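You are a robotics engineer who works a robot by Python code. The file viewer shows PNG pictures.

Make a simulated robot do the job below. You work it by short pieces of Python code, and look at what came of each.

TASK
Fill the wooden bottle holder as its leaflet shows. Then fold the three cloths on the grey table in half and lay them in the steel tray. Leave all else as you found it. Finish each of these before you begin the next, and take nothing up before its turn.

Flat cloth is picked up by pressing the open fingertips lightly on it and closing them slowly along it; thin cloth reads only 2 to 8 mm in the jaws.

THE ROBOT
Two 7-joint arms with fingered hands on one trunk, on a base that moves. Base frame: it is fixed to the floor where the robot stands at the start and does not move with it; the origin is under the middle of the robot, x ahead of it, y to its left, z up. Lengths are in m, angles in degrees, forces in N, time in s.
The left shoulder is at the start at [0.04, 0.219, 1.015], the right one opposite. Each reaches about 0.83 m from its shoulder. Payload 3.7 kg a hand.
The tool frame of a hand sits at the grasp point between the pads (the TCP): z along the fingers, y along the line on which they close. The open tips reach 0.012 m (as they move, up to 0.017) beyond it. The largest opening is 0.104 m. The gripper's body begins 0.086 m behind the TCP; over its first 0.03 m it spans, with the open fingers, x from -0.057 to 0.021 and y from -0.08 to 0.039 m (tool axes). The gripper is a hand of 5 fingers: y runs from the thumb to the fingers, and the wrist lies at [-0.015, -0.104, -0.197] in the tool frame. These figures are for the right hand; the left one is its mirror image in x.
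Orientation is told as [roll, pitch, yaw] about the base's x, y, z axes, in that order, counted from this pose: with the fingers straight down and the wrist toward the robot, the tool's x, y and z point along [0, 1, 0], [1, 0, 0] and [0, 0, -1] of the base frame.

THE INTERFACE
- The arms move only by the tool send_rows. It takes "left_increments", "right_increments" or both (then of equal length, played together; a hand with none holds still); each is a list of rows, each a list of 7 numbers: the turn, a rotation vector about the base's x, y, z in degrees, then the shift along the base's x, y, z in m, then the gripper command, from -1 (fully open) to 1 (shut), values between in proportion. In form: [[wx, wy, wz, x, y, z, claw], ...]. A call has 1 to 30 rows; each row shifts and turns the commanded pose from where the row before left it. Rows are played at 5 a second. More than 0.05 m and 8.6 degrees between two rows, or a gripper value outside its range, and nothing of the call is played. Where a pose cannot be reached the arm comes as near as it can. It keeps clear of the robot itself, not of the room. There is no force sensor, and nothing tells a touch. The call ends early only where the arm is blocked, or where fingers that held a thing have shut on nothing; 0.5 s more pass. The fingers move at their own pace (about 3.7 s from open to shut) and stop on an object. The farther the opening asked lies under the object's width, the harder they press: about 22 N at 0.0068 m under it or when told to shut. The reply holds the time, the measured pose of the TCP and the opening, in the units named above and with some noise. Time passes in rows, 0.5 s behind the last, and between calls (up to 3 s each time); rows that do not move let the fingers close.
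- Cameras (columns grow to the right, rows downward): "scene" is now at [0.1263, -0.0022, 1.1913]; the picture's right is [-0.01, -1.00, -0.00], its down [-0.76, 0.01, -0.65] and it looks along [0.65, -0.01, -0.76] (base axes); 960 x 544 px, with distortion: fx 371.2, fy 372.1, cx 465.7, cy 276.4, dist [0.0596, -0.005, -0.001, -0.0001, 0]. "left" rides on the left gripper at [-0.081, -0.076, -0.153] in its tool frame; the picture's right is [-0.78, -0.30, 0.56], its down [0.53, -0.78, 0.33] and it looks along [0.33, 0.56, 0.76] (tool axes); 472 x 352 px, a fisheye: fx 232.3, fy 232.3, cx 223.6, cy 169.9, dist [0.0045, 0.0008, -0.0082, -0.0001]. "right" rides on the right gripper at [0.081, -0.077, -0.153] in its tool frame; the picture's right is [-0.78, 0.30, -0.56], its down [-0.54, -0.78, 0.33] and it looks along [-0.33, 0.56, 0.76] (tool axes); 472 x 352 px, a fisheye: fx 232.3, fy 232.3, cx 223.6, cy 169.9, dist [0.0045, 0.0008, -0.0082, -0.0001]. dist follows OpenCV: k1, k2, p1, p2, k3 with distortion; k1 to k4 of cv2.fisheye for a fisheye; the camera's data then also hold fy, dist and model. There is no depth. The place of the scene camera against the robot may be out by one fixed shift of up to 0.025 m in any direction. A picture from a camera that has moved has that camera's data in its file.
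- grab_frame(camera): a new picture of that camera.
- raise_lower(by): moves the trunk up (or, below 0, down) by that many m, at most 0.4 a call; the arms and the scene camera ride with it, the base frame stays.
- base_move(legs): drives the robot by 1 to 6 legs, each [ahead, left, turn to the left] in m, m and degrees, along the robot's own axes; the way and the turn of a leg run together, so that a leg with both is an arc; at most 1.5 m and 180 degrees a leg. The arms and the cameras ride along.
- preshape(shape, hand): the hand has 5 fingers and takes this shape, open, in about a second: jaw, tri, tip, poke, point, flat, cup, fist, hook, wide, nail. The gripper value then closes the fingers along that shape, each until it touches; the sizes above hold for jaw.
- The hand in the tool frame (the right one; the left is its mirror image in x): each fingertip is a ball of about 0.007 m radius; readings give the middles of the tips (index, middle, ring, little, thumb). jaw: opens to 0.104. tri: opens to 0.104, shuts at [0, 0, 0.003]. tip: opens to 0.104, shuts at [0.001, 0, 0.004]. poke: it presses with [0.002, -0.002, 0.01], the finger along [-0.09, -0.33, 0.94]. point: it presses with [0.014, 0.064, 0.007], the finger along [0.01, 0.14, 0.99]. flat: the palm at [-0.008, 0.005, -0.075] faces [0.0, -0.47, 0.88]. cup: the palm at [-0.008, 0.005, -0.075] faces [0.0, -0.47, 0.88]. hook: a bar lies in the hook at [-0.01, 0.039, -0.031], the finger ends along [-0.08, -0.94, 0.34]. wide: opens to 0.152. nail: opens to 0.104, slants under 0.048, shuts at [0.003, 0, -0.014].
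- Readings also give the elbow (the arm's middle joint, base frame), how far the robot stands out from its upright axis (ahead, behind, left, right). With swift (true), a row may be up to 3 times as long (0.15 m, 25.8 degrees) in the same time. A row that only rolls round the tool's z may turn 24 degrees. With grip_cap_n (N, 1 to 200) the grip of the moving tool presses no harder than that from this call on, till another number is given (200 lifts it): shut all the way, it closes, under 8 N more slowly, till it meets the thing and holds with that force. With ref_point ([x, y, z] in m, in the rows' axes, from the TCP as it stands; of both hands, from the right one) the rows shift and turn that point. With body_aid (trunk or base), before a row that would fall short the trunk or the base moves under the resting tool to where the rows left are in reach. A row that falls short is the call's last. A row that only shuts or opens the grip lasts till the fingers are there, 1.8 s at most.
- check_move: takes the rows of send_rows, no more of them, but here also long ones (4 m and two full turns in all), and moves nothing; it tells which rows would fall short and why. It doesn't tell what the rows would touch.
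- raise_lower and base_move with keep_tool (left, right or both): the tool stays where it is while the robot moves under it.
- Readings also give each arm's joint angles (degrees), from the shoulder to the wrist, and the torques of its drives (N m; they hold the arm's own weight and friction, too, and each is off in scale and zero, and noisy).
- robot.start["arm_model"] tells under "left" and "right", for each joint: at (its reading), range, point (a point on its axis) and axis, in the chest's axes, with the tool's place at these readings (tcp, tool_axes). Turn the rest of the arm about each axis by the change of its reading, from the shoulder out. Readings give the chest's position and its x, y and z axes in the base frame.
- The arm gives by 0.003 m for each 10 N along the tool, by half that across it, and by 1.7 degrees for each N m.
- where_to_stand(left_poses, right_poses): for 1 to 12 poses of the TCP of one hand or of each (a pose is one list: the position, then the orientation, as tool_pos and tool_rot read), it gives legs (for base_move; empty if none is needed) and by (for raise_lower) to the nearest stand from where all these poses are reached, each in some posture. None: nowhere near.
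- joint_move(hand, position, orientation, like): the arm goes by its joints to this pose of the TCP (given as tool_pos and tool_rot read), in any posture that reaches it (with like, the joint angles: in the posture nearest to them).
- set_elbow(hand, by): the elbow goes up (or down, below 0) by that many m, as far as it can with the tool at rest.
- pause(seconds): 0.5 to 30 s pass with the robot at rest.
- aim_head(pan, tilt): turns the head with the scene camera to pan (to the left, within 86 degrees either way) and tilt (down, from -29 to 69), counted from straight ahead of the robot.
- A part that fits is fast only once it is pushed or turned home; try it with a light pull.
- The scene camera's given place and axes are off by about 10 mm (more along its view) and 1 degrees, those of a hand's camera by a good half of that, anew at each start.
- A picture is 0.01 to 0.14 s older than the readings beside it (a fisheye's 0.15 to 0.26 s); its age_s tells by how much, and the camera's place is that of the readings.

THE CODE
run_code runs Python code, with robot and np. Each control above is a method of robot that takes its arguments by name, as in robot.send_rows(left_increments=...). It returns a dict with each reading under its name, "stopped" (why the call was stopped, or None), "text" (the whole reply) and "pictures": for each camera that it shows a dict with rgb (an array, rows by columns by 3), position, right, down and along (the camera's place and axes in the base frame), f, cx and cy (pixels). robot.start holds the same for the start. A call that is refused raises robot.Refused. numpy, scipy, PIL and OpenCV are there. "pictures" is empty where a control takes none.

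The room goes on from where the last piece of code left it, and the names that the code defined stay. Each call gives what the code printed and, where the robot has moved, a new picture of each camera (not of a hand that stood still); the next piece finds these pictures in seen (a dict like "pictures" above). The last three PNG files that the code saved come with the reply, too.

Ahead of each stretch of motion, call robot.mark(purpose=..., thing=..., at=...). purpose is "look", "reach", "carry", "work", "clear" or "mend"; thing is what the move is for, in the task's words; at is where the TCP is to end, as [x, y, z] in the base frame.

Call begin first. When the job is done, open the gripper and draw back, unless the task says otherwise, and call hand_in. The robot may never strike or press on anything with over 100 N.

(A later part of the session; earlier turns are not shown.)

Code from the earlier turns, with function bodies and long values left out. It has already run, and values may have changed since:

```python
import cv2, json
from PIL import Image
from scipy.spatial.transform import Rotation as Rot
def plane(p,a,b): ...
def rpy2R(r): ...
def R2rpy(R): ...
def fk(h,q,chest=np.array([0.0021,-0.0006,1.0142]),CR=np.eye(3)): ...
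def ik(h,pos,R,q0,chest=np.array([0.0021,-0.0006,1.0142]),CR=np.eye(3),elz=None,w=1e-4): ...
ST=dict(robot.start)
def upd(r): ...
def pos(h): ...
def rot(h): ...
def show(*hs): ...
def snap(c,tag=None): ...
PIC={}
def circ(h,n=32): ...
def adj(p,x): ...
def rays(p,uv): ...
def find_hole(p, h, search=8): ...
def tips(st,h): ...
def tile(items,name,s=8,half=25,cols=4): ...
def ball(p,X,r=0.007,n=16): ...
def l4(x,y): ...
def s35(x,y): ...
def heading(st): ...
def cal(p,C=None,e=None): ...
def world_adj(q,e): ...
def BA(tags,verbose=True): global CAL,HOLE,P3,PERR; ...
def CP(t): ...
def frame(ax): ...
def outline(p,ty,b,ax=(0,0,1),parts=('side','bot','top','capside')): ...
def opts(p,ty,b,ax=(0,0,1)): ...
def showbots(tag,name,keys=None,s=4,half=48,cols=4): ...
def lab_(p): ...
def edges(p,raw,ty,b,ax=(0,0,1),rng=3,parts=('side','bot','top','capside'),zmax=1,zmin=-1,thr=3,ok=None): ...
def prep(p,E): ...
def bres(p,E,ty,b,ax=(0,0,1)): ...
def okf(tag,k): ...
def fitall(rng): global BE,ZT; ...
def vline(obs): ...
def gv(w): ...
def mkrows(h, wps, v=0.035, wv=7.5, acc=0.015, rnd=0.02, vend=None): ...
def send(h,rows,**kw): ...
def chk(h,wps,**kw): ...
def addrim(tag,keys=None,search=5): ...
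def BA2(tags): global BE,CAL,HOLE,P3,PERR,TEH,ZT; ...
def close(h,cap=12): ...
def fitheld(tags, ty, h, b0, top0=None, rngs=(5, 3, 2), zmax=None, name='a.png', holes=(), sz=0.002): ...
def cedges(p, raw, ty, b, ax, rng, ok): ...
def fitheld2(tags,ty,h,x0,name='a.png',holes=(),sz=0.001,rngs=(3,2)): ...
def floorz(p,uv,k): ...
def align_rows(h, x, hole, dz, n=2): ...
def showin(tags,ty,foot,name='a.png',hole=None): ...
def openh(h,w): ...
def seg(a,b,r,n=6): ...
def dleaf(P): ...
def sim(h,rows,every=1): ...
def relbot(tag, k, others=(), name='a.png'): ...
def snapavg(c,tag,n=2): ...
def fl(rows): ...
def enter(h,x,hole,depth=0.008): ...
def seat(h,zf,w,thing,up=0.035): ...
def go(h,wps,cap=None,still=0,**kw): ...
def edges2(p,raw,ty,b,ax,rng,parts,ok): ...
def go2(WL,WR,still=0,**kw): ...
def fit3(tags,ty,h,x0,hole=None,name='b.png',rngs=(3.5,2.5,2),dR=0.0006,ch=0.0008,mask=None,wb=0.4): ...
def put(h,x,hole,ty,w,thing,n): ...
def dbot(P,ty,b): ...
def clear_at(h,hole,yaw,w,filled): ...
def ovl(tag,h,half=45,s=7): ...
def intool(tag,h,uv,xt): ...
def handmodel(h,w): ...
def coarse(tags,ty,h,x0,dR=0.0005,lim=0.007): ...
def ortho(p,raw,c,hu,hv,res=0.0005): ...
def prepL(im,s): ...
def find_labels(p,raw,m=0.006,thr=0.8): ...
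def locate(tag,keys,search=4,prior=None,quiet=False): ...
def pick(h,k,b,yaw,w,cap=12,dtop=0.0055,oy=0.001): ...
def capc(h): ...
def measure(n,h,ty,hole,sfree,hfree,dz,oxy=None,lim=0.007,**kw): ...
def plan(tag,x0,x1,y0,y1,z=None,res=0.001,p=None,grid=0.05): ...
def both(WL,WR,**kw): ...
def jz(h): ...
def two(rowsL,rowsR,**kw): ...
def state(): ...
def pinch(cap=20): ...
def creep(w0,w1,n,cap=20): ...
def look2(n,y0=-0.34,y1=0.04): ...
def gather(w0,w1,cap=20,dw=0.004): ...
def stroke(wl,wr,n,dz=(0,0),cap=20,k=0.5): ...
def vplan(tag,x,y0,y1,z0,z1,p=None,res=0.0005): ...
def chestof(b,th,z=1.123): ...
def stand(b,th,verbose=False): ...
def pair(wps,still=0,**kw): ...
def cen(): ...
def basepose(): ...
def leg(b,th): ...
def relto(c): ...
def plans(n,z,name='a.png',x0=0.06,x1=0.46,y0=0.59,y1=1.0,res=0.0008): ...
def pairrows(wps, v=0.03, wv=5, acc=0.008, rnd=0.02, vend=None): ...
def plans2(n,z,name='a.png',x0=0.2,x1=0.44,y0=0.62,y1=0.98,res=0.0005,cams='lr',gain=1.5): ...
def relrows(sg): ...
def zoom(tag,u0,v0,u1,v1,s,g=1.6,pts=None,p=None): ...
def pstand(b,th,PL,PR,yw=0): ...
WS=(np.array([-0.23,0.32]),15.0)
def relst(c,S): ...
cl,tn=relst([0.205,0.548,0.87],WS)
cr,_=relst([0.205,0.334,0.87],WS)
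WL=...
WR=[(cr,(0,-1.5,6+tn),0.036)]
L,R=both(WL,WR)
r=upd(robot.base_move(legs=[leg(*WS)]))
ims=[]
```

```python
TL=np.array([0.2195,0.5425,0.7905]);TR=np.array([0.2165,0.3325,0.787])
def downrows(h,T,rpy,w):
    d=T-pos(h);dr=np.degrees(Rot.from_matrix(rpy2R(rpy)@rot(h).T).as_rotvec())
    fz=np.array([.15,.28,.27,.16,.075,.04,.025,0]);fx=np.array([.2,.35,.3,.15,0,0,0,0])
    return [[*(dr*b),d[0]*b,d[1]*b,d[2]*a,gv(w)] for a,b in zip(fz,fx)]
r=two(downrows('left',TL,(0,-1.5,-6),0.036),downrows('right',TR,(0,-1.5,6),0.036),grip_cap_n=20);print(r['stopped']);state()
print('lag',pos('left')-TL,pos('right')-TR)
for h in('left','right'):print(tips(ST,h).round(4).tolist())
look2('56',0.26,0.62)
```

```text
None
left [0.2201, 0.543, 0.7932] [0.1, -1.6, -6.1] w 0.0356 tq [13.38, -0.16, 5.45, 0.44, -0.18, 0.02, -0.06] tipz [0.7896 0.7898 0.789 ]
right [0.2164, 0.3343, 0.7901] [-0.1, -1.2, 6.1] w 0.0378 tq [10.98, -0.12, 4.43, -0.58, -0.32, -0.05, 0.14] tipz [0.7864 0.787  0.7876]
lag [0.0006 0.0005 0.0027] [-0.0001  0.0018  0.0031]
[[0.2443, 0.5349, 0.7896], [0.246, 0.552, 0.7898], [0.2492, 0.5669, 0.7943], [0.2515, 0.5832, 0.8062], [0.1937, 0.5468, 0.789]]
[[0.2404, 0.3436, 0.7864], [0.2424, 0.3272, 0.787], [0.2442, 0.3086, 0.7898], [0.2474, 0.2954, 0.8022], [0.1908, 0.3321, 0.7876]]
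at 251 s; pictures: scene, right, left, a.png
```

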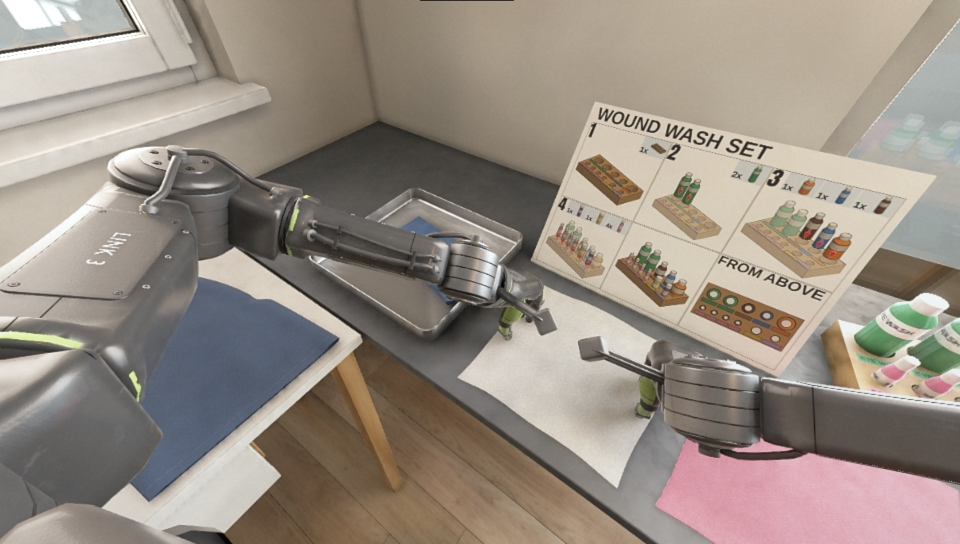

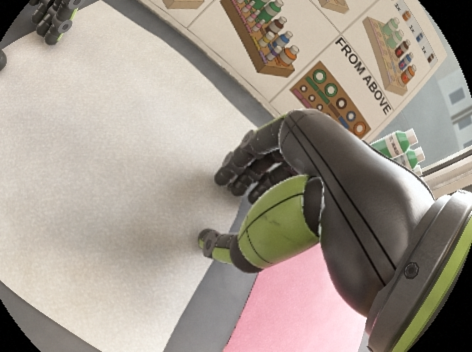

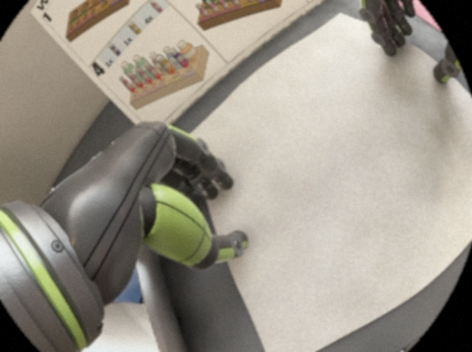

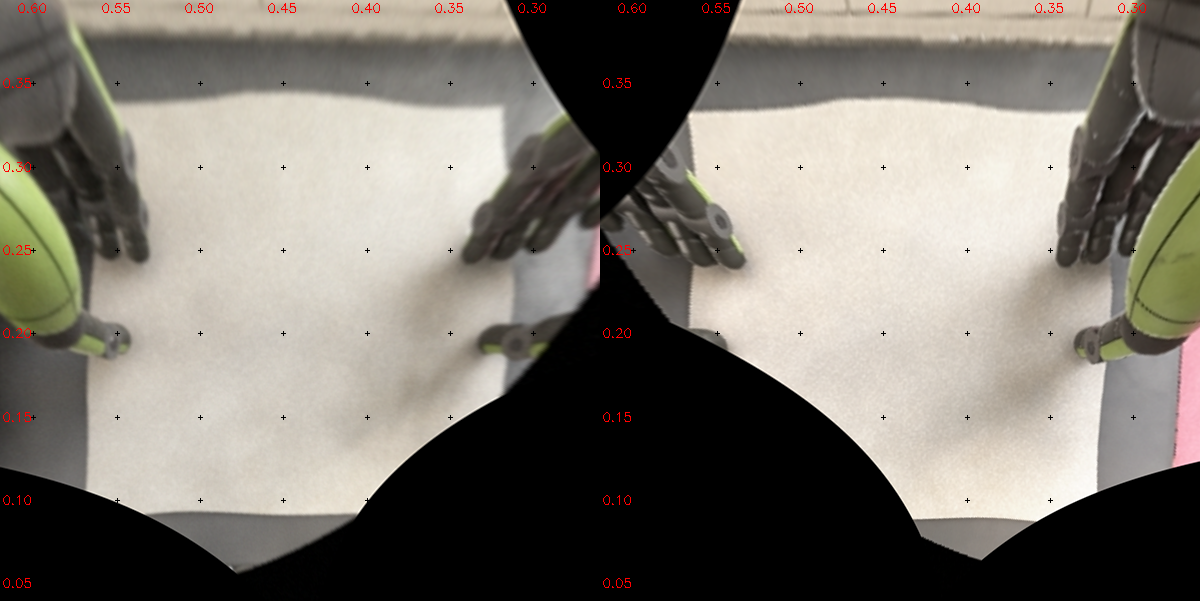

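```python
robot.mark(purpose='work',thing='white cloth',at=[0.234,0.438,0.79])
def pinchrows(h,w0=0.036,n=6):
    y=rot(h)[:,1].copy();y[2]=0;y/=np.linalg.norm(y);ws=np.linspace(w0,0.012,n+1)[1:]
    return [[0,0,0,*(y*(w0-0.012)/n/2),gv(w)] for w in ws]+[[0,0,0,*(y*0.002),gv(0.006)],[0,0,0,*(y*0.002),1],[0,0,0,0,0,0,1],[0,0,0,0,0,0,1]]
r=two(pinchrows('left'),pinchrows('right'),grip_cap_n=20);print(r['stopped']);state()
for h in('left','right'):print(tips(ST,h).round(4).tolist())
look2('57',0.26,0.62)
```

```text
None
left [0.2354, 0.5424, 0.792] [0.0, -1.7, -6.1] w 0.0081 tq [14.36, 0.17, 5.09, 0.45, -0.29, 0.0, 0.06] tipz [0.789  0.7907 0.7913]
right [0.2314, 0.3371, 0.7895] [0.2, -1.5, 6.1] w 0.0038 tq [11.98, 1.37, 4.1, -1.62, -0.56, 0.86, 0.09] tipz [0.7859 0.7863 0.7895]
[[0.2448, 0.5355, 0.789], [0.2456, 0.5523, 0.7907], [0.2461, 0.5684, 0.7924], [0.2496, 0.5845, 0.8043], [0.2337, 0.541, 0.7913]]
[[0.2389, 0.3432, 0.7859], [0.2398, 0.326, 0.7863], [0.2371, 0.31, 0.7891], [0.2411, 0.2953, 0.8016], [0.2273, 0.3367, 0.7895]]
at 253 s; pictures: scene, right, left, a.png
```

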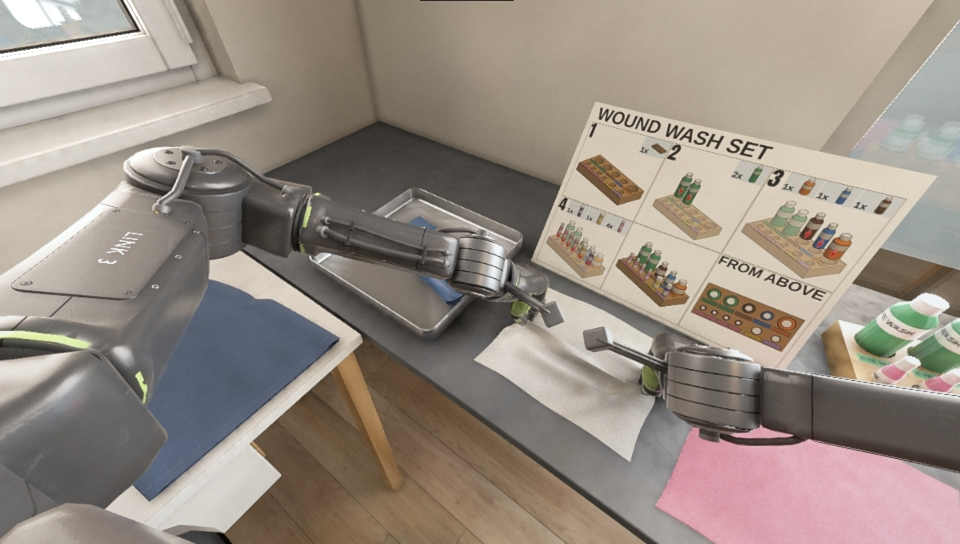

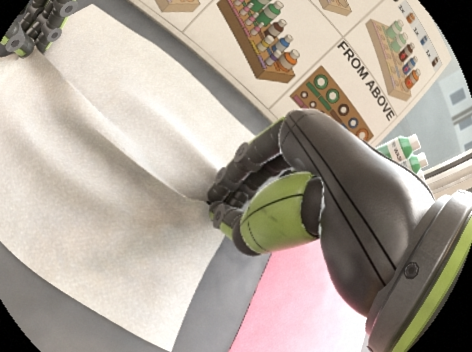

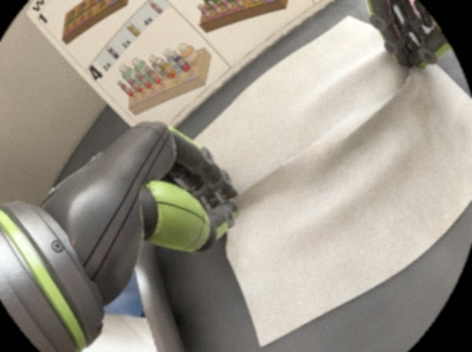

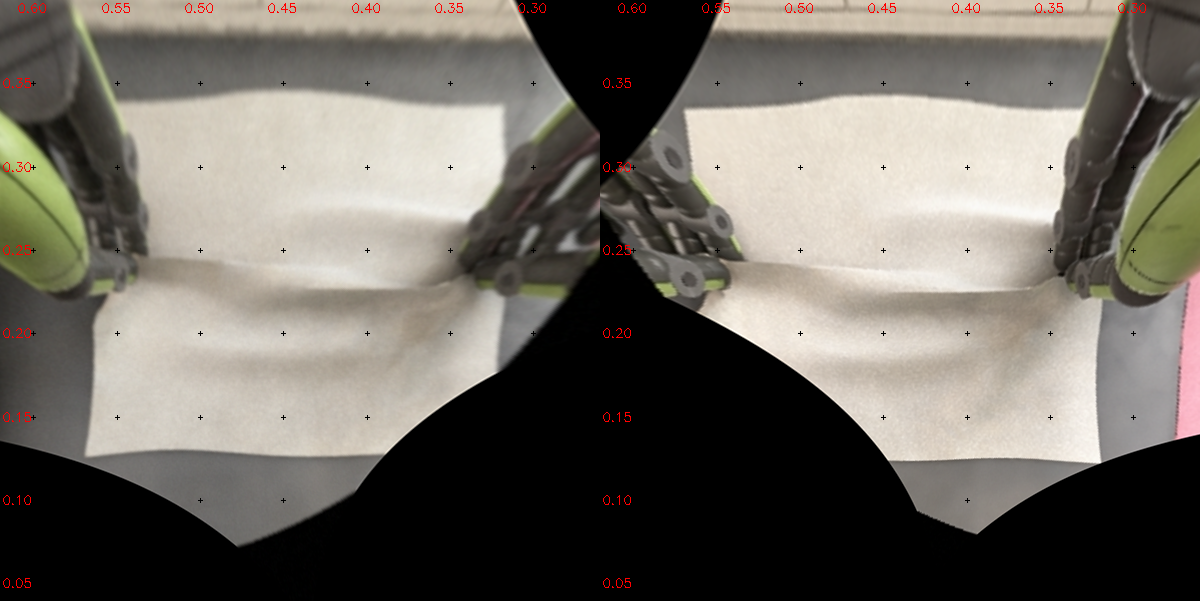

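```python
robot.mark(purpose='work',thing='white cloth',at=[0.28,0.6,0.965])
c0=cen();c,tn=relto([0.29,0.797,0.965]);print(c0,c,tn)
d=pos('left')-pos('right');ang=np.degrees(np.arctan2(-d[0],d[1]));print('line angle',ang,np.linalg.norm(d))
wps=[(c0+[-0.003,0,0.07],0,0),(c0+[-0.003,0.005,0.14],0,0),(c,tn-ang,0)]
L,R=pairrows(wps,v=0.025,acc=0.005,vend=0.007,rnd=0.03)
print(len(L));sim('left',L,5);sim('right',R,5)
print(robot.check_move(left_increments=fl(L),right_increments=fl(R))['text'][:100])
```

```text
[0.2334 0.4397 0.7908] [0.2843 0.6013 0.965 ] -10.018757208074485
line angle -1.116191545502394 0.2053541818420068
16
0 [0.235 0.542 0.797] q [  82.   38. -106.  105.   41.  -50.   67.] el [-0.05  0.78  1.09] err 0.000 hand 0.097 arm 0.275 maxx 0.293
5 [0.232 0.544 0.889] q [  93.   41. -102.  111.   54.  -57.   62.] el [-0.06  0.79  1.14] err 0.000 hand 0.139 arm 0.323 maxx 0.290
10 [0.265 0.62  0.948] q [ 98.  47. -99.  99.  75. -53.  34.] el [-0.09  0.81  1.16] err 0.000 hand 0.139 arm 0.324 maxx 0.323
15 [0.302 0.702 0.966] q [ 96.  47. -94.  79.  92. -53.   2.] el [-0.09  0.81  1.15] err 0.000 hand 0.140 arm 0.321 maxx 0.360
0 [0.231 0.337 0.794] q [  82.   33. -110.  117. -146.   80.  -74.] el [0.16 0.04 1.09] err 0.000 hand 0.099 arm 0.277 maxx 0.289
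5 [0.228 0.339 0.887] q [  92.   35. -103.  123. -133.   86.  -78.] el [0.16 0.03 1.14] err 0.000 hand 0.141 arm 0.320 maxx 0.286
10 [0.246 0.416 0.946] q [  97.   21.  -96.  108. -122.   91.  -79.] el [0.18 0.11 1.17] err 0.000 hand 0.155 arm 0.307 maxx 0.304
15 [0.266 0.5   0.964] q [  98.    4.  -95.   85. -120.   92.  -81.] el [0.17 0.2  1.17] err 0.000 hand 0.146 arm 0.311 maxx 0.324
every row is in reach
left fingertips at the last pose, as now bent (base frame): [[0.31, 0.693, 0.9
at 253 s; pictures: scene
```

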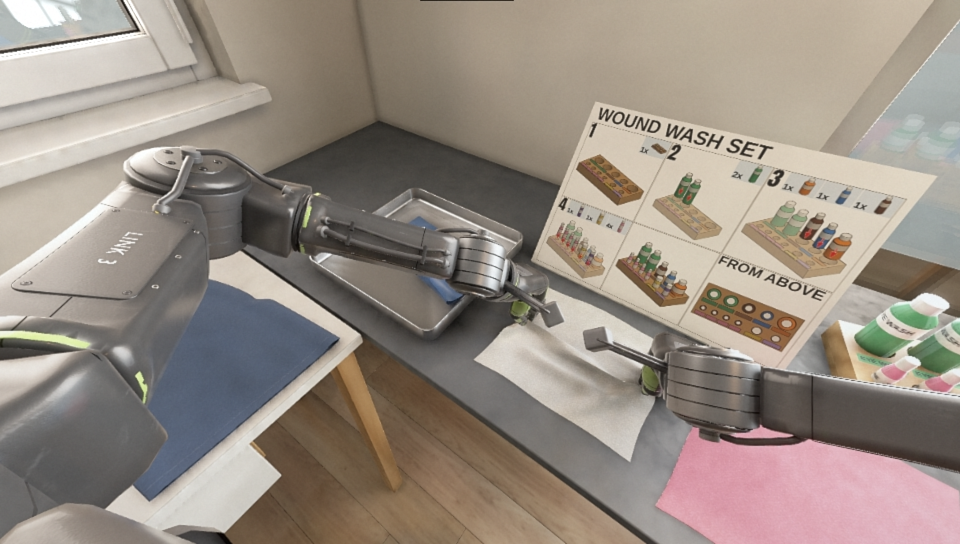

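```python
L=[[0,0,0,-0.0005,-0.0003,z,1] for z in(0.006,0.01,0.014,0.014,0.008)];R=[[0,0,0,-0.0005,0.0003,z,1] for z in(0.006,0.01,0.014,0.014,0.008)]
r=two(L,R);print(r['stopped']);state()
for h in('left','right'):print(tips(ST,h).round(4).tolist())
```

```text
None
left [0.2332, 0.5401, 0.8419] [0.1, -1.6, -6.1] w 0.0035 tq [16.28, 0.57, 6.97, 0.43, -0.41, 0.03, -0.03] tipz [0.8385 0.8395 0.8414]
right [0.2307, 0.3367, 0.839] [0.0, -1.6, 6.1] w 0.0005 tq [13.59, 0.09, 6.32, 0.14, -0.74, 0.14, 0.2] tipz [0.8353 0.8373 0.8412]
[[0.2435, 0.532, 0.8385], [0.2413, 0.551, 0.8395], [0.2411, 0.5659, 0.8417], [0.2443, 0.5817, 0.8543], [0.2314, 0.5374, 0.8414]]
[[0.2359, 0.3433, 0.8353], [0.2364, 0.3265, 0.8373], [0.2344, 0.309, 0.8393], [0.2375, 0.2942, 0.851], [0.2331, 0.3365, 0.8412]]
at 255 s; pictures: scene, right, left
```

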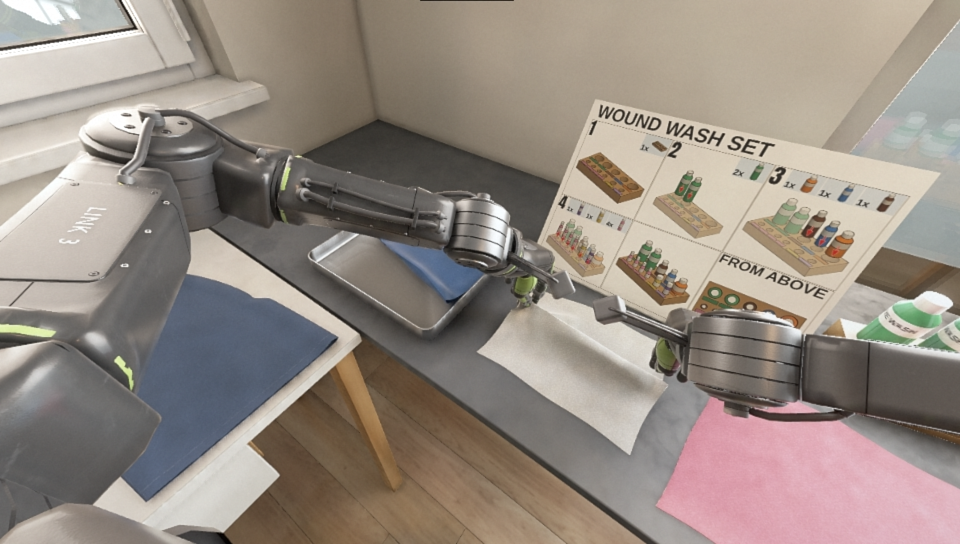

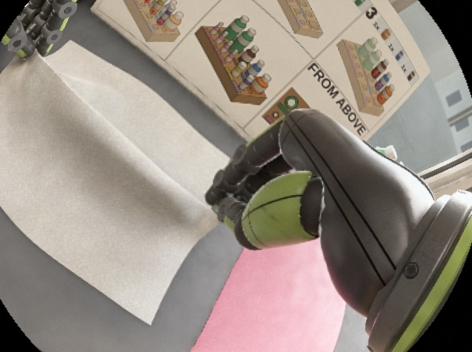

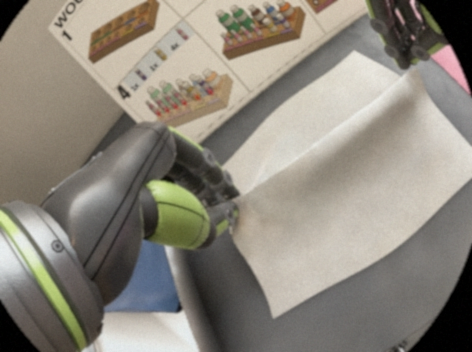

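```python
snapavg('left','58l',4);snapavg('right','58r',4);snapavg('scene','58s',3)
T=tips(ST,'right')
Image.fromarray(np.hstack([zoom('58l',350,10,470,130,6,g=1.2,pts=T),zoom('58r',150,160,270,280,6,g=1.1,pts=T)])).save('a.png')
Image.fromarray(np.hstack([cv2.resize(PIC['58'+c]['rgb'],None,fx=2,fy=2,interpolation=cv2.INTER_CUBIC) for c in 'lr'])).save('b.png')
Image.fromarray(zoom('58s',460,250,720,470,4,g=1.1)).save('c.png')
```

```text
at 255 s; pictures: a.png, b.png, c.png
```

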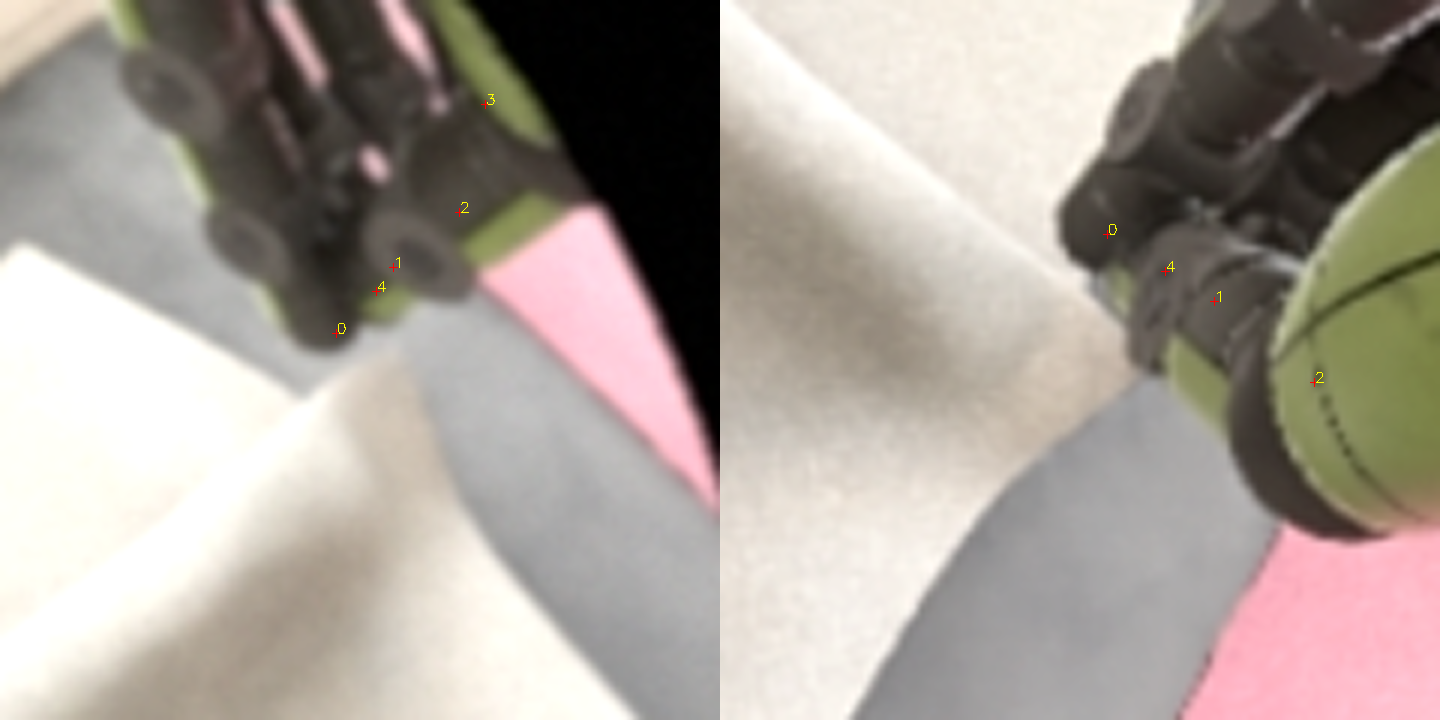

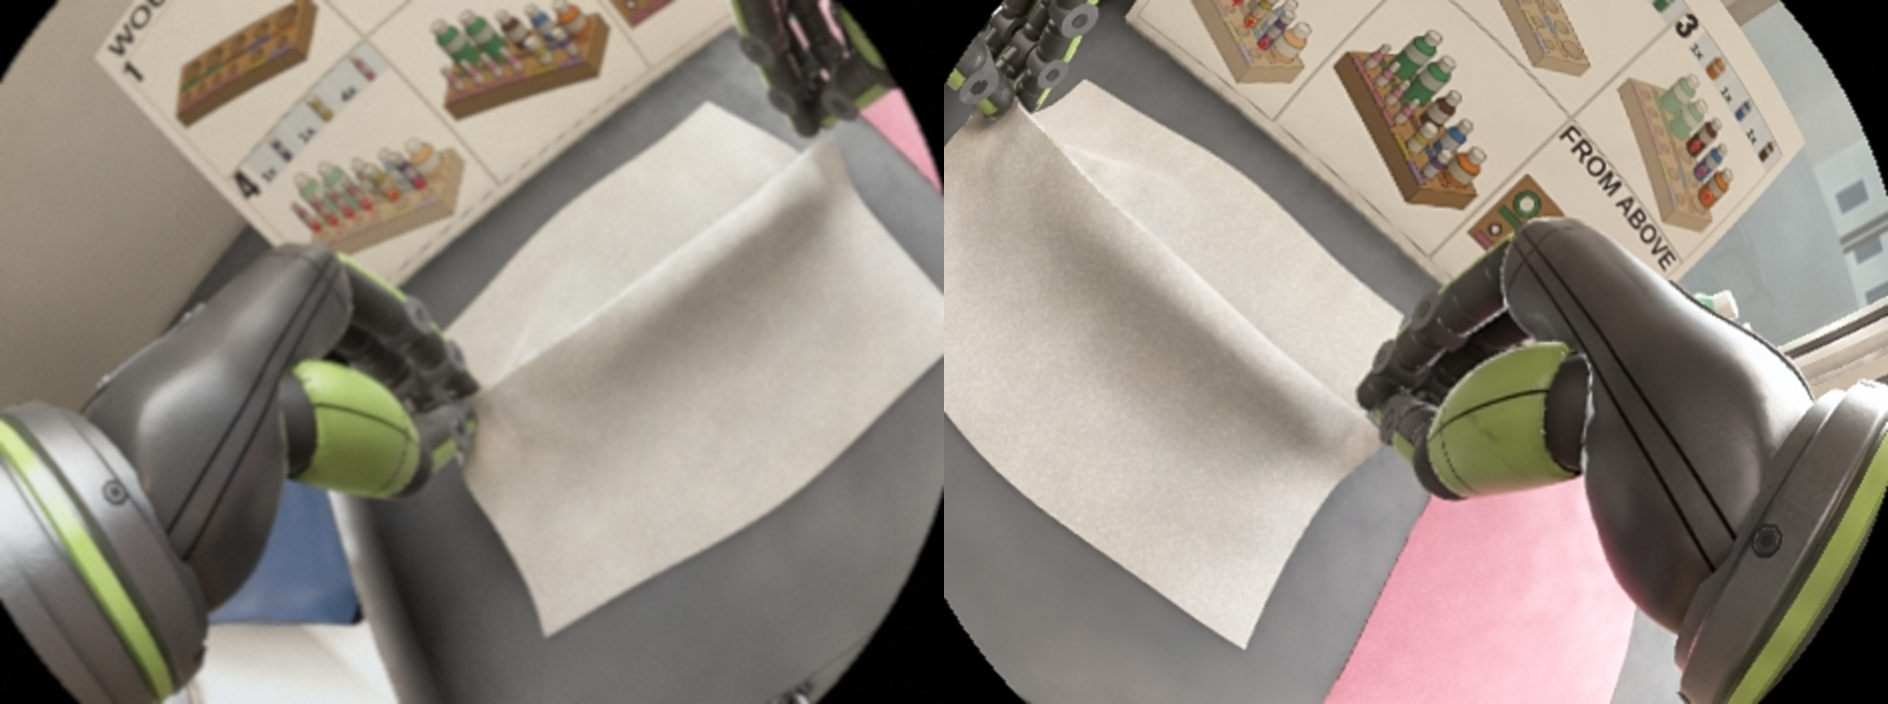

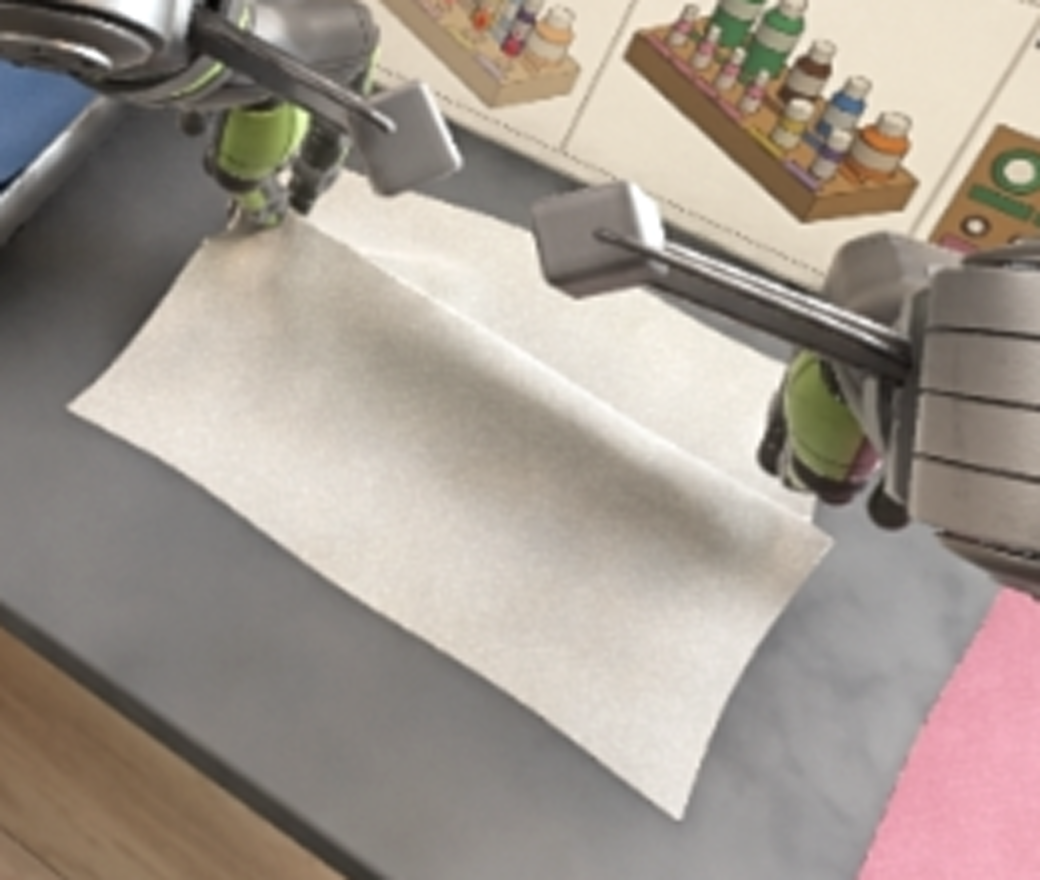

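```python
pl=cal(PIC['58l']);pr_=cal(PIC['58r'],None,np.r_[0,0,.003,0,0,0]);ps=CP('58s')
Image.fromarray(np.hstack([plan('58l',0.08,0.38,0.27,0.6,0.782,0.0006,p=pl),plan('58r',0.08,0.38,0.27,0.6,0.782,0.0006,p=pr_),plan('58s',0.08,0.38,0.27,0.6,0.782,0.0006,p=ps)])).save('a.png')
Image.fromarray(np.hstack([plan('58l',0.08,0.38,0.27,0.6,0.815,0.0006,p=pl),plan('58r',0.08,0.38,0.27,0.6,0.815,0.0006,p=pr_),plan('58s',0.08,0.38,0.27,0.6,0.815,0.0006,p=ps)])).save('b.png')
```

```text
at 255 s; pictures: a.png, b.png
```

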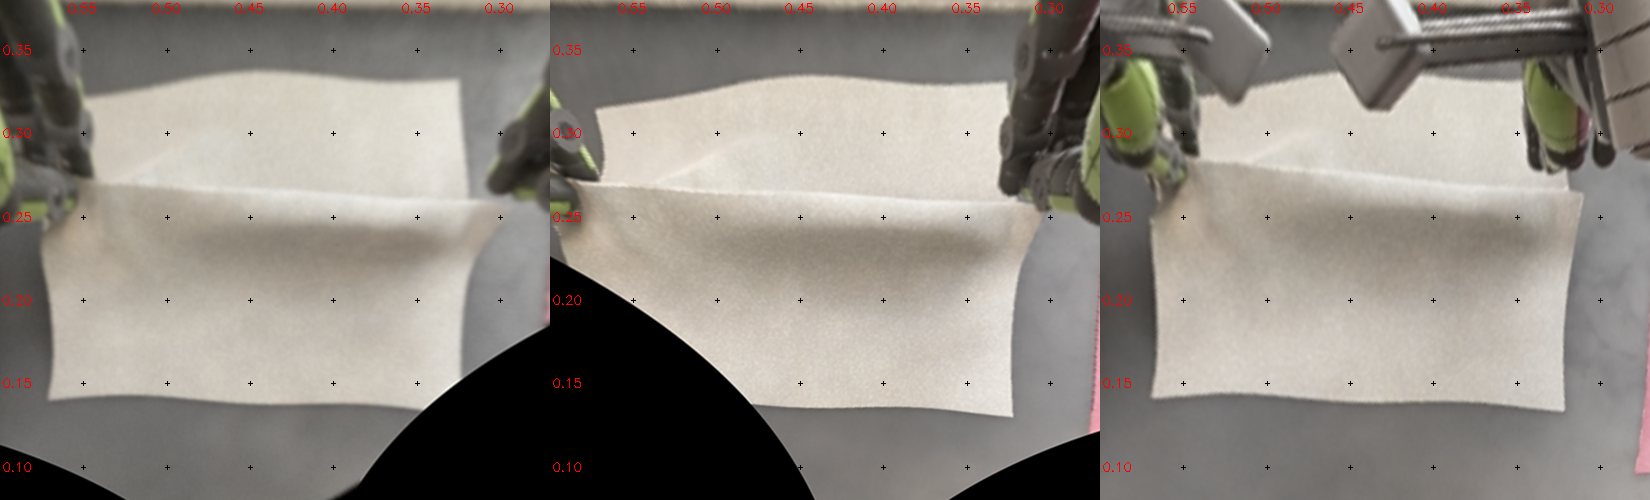

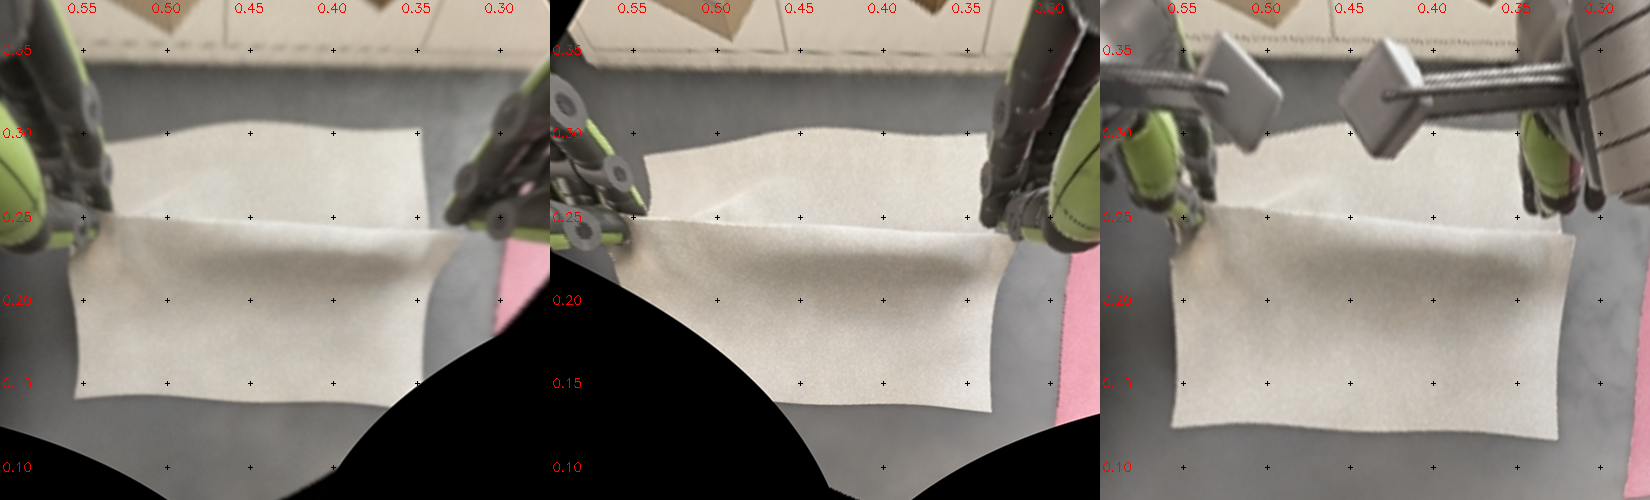

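```python
robot.mark(purpose='mend',thing='white cloth',at=[0.2405,0.3365,0.7945])
d=np.array([0.2405,0.3365,0.7945])-pos('right')
fz=np.array([0.0,0.04,0.08,0.13,0.2,0.22,0.2,0.13,0]);fx=np.array([.25,.35,.25,.15,0,0,0,0,0])
rows=[[0,0,0,d[0]*b,d[1]*b,d[2]*a,gv(0.042)] for a,b in zip(fz,fx)]
r=two([[0,0,0,0,0,0,1]]*len(rows),rows);print(r['stopped']);state()
snapavg('left','59l',3);snapavg('right','59r',3);snapavg('scene','59s',2)
T=tips(ST,'right');print(T)
Image.fromarray(np.hstack([zoom('59l',330,30,460,160,6,g=1.2,pts=T),zoom('59r',150,150,280,280,6,g=1.1,pts=T)])).save('a.png')
```

```text
None
left [0.2334, 0.5401, 0.8419] [0.1, -1.6, -6.1] w 0.0035 tq [15.44, 0.52, 6.76, 0.77, -0.45, 0.2, 0.05] tipz [0.8385 0.8395 0.8414]
right [0.2402, 0.3364, 0.7942] [-0.1, -1.6, 6.1] w 0.0408 tq [13.66, 0.53, 6.05, 0.3, -0.9, 0.07, 0.3] tipz [0.7914 0.7912 0.7895]
[[0.268  0.3453 0.7914]
 [0.2695 0.3293 0.7912]
 [0.2713 0.311  0.795 ]
 [0.2744 0.2962 0.807 ]
 [0.2113 0.3331 0.7895]]
at 257 s; pictures: scene, right, a.png
```

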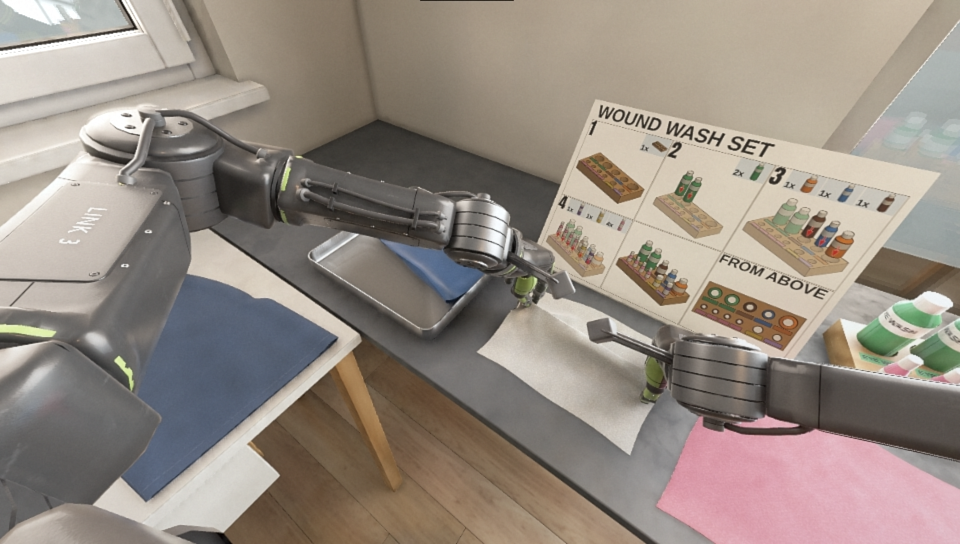

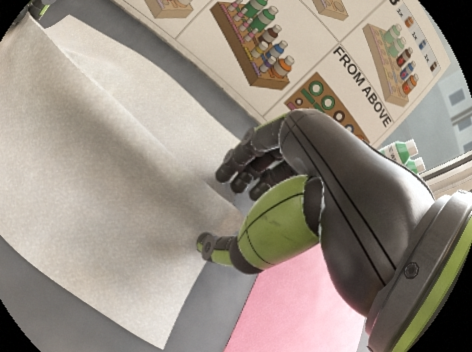

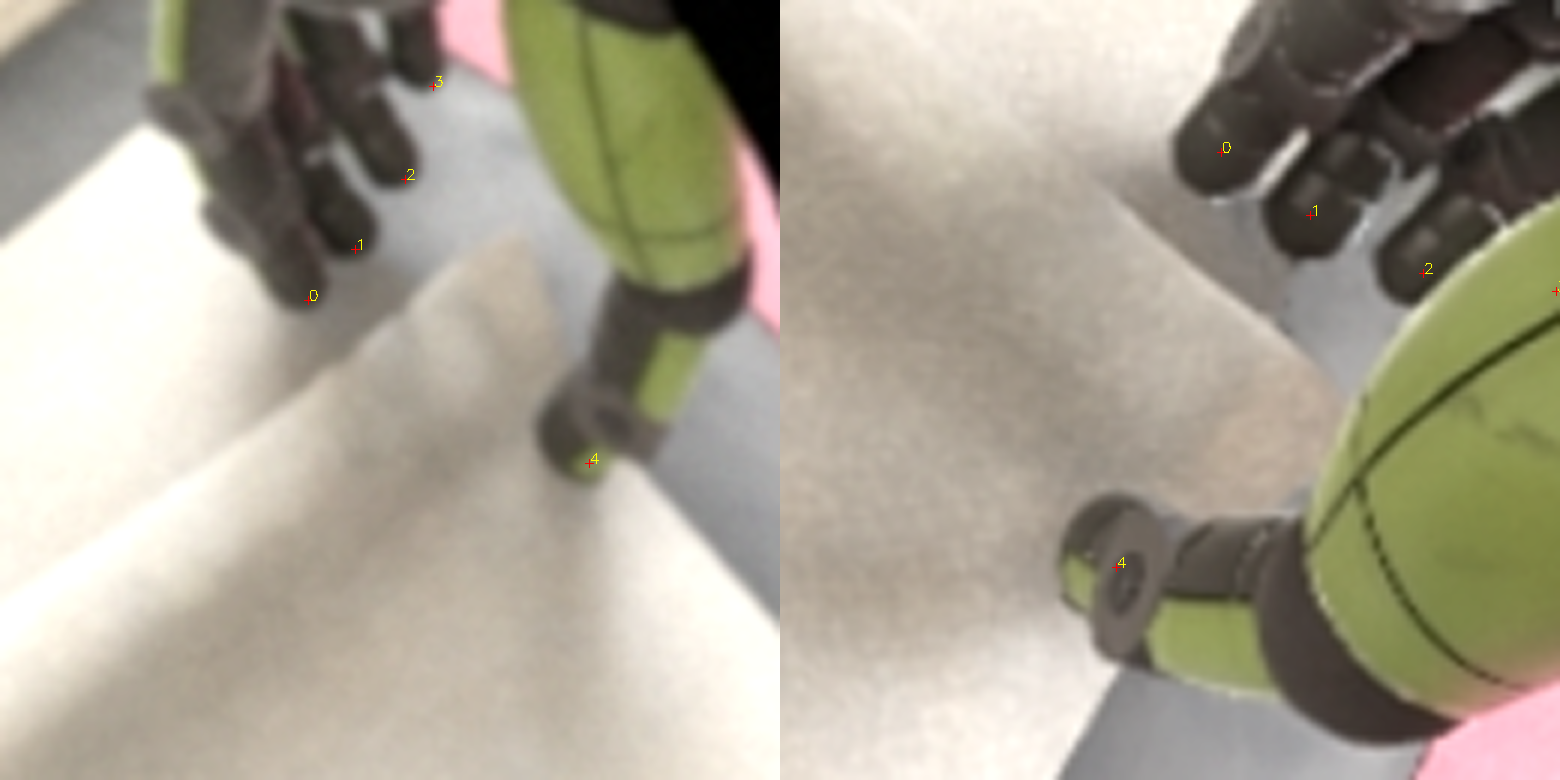

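```python
rows=[[0,0,0,0,0.0003,0,gv(w)] for w in(0.035,0.029,0.023,0.017,0.011)]+[[0,0,0,0,0,0,1]]*2
r=two([[0,0,0,0,0,0,1]]*len(rows),rows,grip_cap_n=20);print(r['stopped']);state();print(tips(ST,'right').round(4).tolist())
snapavg('left','60l',3);snapavg('right','60r',3)
T=tips(ST,'right')
Image.fromarray(np.hstack([zoom('60l',330,30,460,160,6,g=1.2,pts=T),zoom('60r',150,150,280,280,6,g=1.1,pts=T)])).save('a.png')
```

```text
None
left [0.2334, 0.5399, 0.8418] [0.1, -1.6, -6.1] w 0.0032 tq [15.75, -0.02, 6.5, 0.38, -0.42, 0.15, -0.05] tipz [0.8384 0.8394 0.8413]
right [0.2407, 0.3383, 0.7947] [0.0, -1.6, 6.0] w 0.0 tq [12.48, 0.51, 5.44, 0.73, -0.62, -0.03, 0.24] tipz [0.7902 0.791  0.7914]
[[0.2461, 0.3431, 0.7902], [0.2461, 0.3261, 0.791], [0.2435, 0.3099, 0.7931], [0.2452, 0.2968, 0.8065], [0.2348, 0.3373, 0.7914]]
at 261 s; pictures: scene, right, a.png
```

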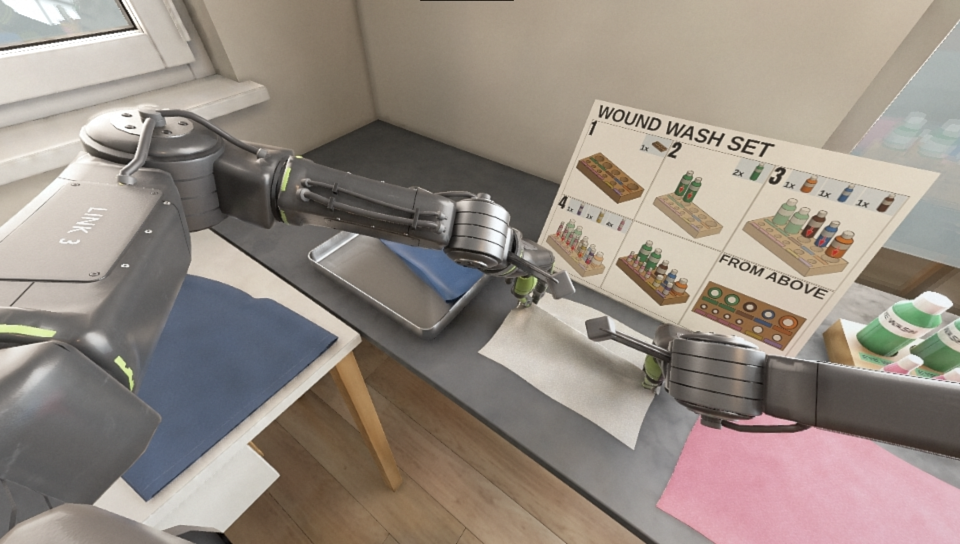

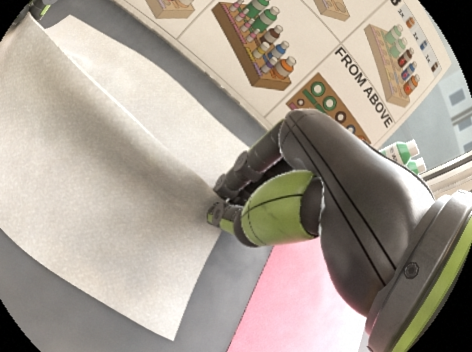

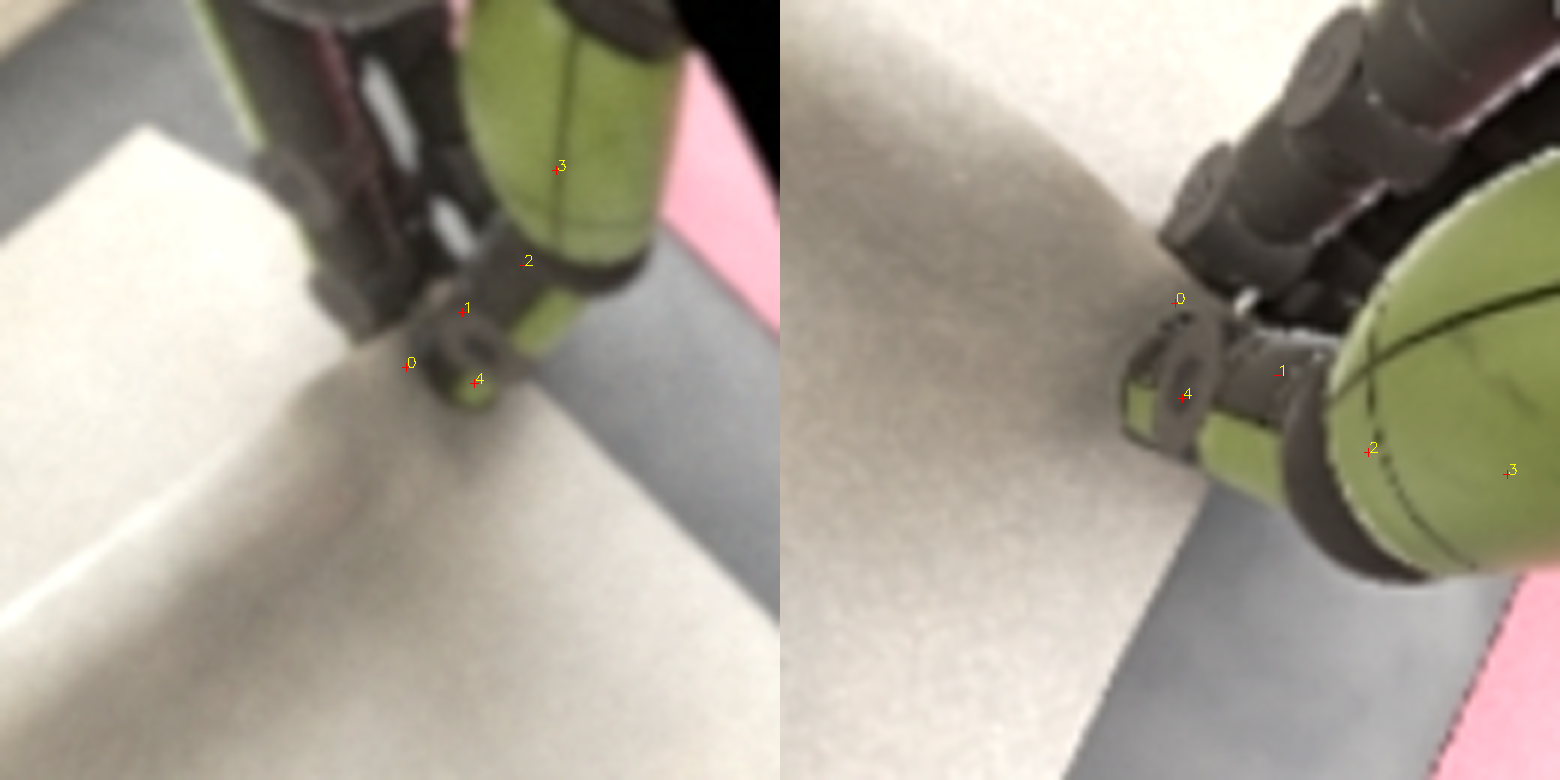

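```python
robot.mark(purpose='work',thing='white cloth',at=[0.236,0.438,0.865])
f=np.array([.08,.16,.22,.24,.19,.11,0])
dl=np.array([0.235,0.540,0.866])-pos('left');dr=np.array([0.237,0.336,0.860])-pos('right')
fl_=np.array([0,0,.1,.35,.35,.2,0])
r=two([[0,0,0,*(dl*a),1] for a in fl_],[[0,0,0,*(dr*a),1] for a in f]);print(r['stopped']);state();print(tips(ST,'right').round(4).tolist())
snapavg('left','61l',2);snapavg('right','61r',2)
Image.fromarray(np.hstack([cv2.resize(PIC['61'+c]['rgb'],None,fx=2,fy=2,interpolation=cv2.INTER_CUBIC) for c in 'lr'])).save('b.png')
```

```text
None
left [0.2354, 0.5405, 0.866] [0.1, -1.5, -6.0] w 0.0032 tq [16.25, -0.05, 6.9, 0.48, -0.37, 0.18, 0.03] tipz [0.8626 0.8636 0.8655]
right [0.2369, 0.3355, 0.8594] [-0.1, -1.6, 6.0] w 0.0 tq [14.32, -0.59, 6.84, -0.63, -0.72, 0.19, 0.18] tipz [0.8549 0.8557 0.8561]
[[0.2423, 0.3403, 0.8549], [0.2423, 0.3233, 0.8557], [0.2397, 0.3071, 0.8578], [0.2414, 0.2941, 0.8713], [0.231, 0.3345, 0.8561]]
at 263 s; pictures: scene, right, left, b.png
```

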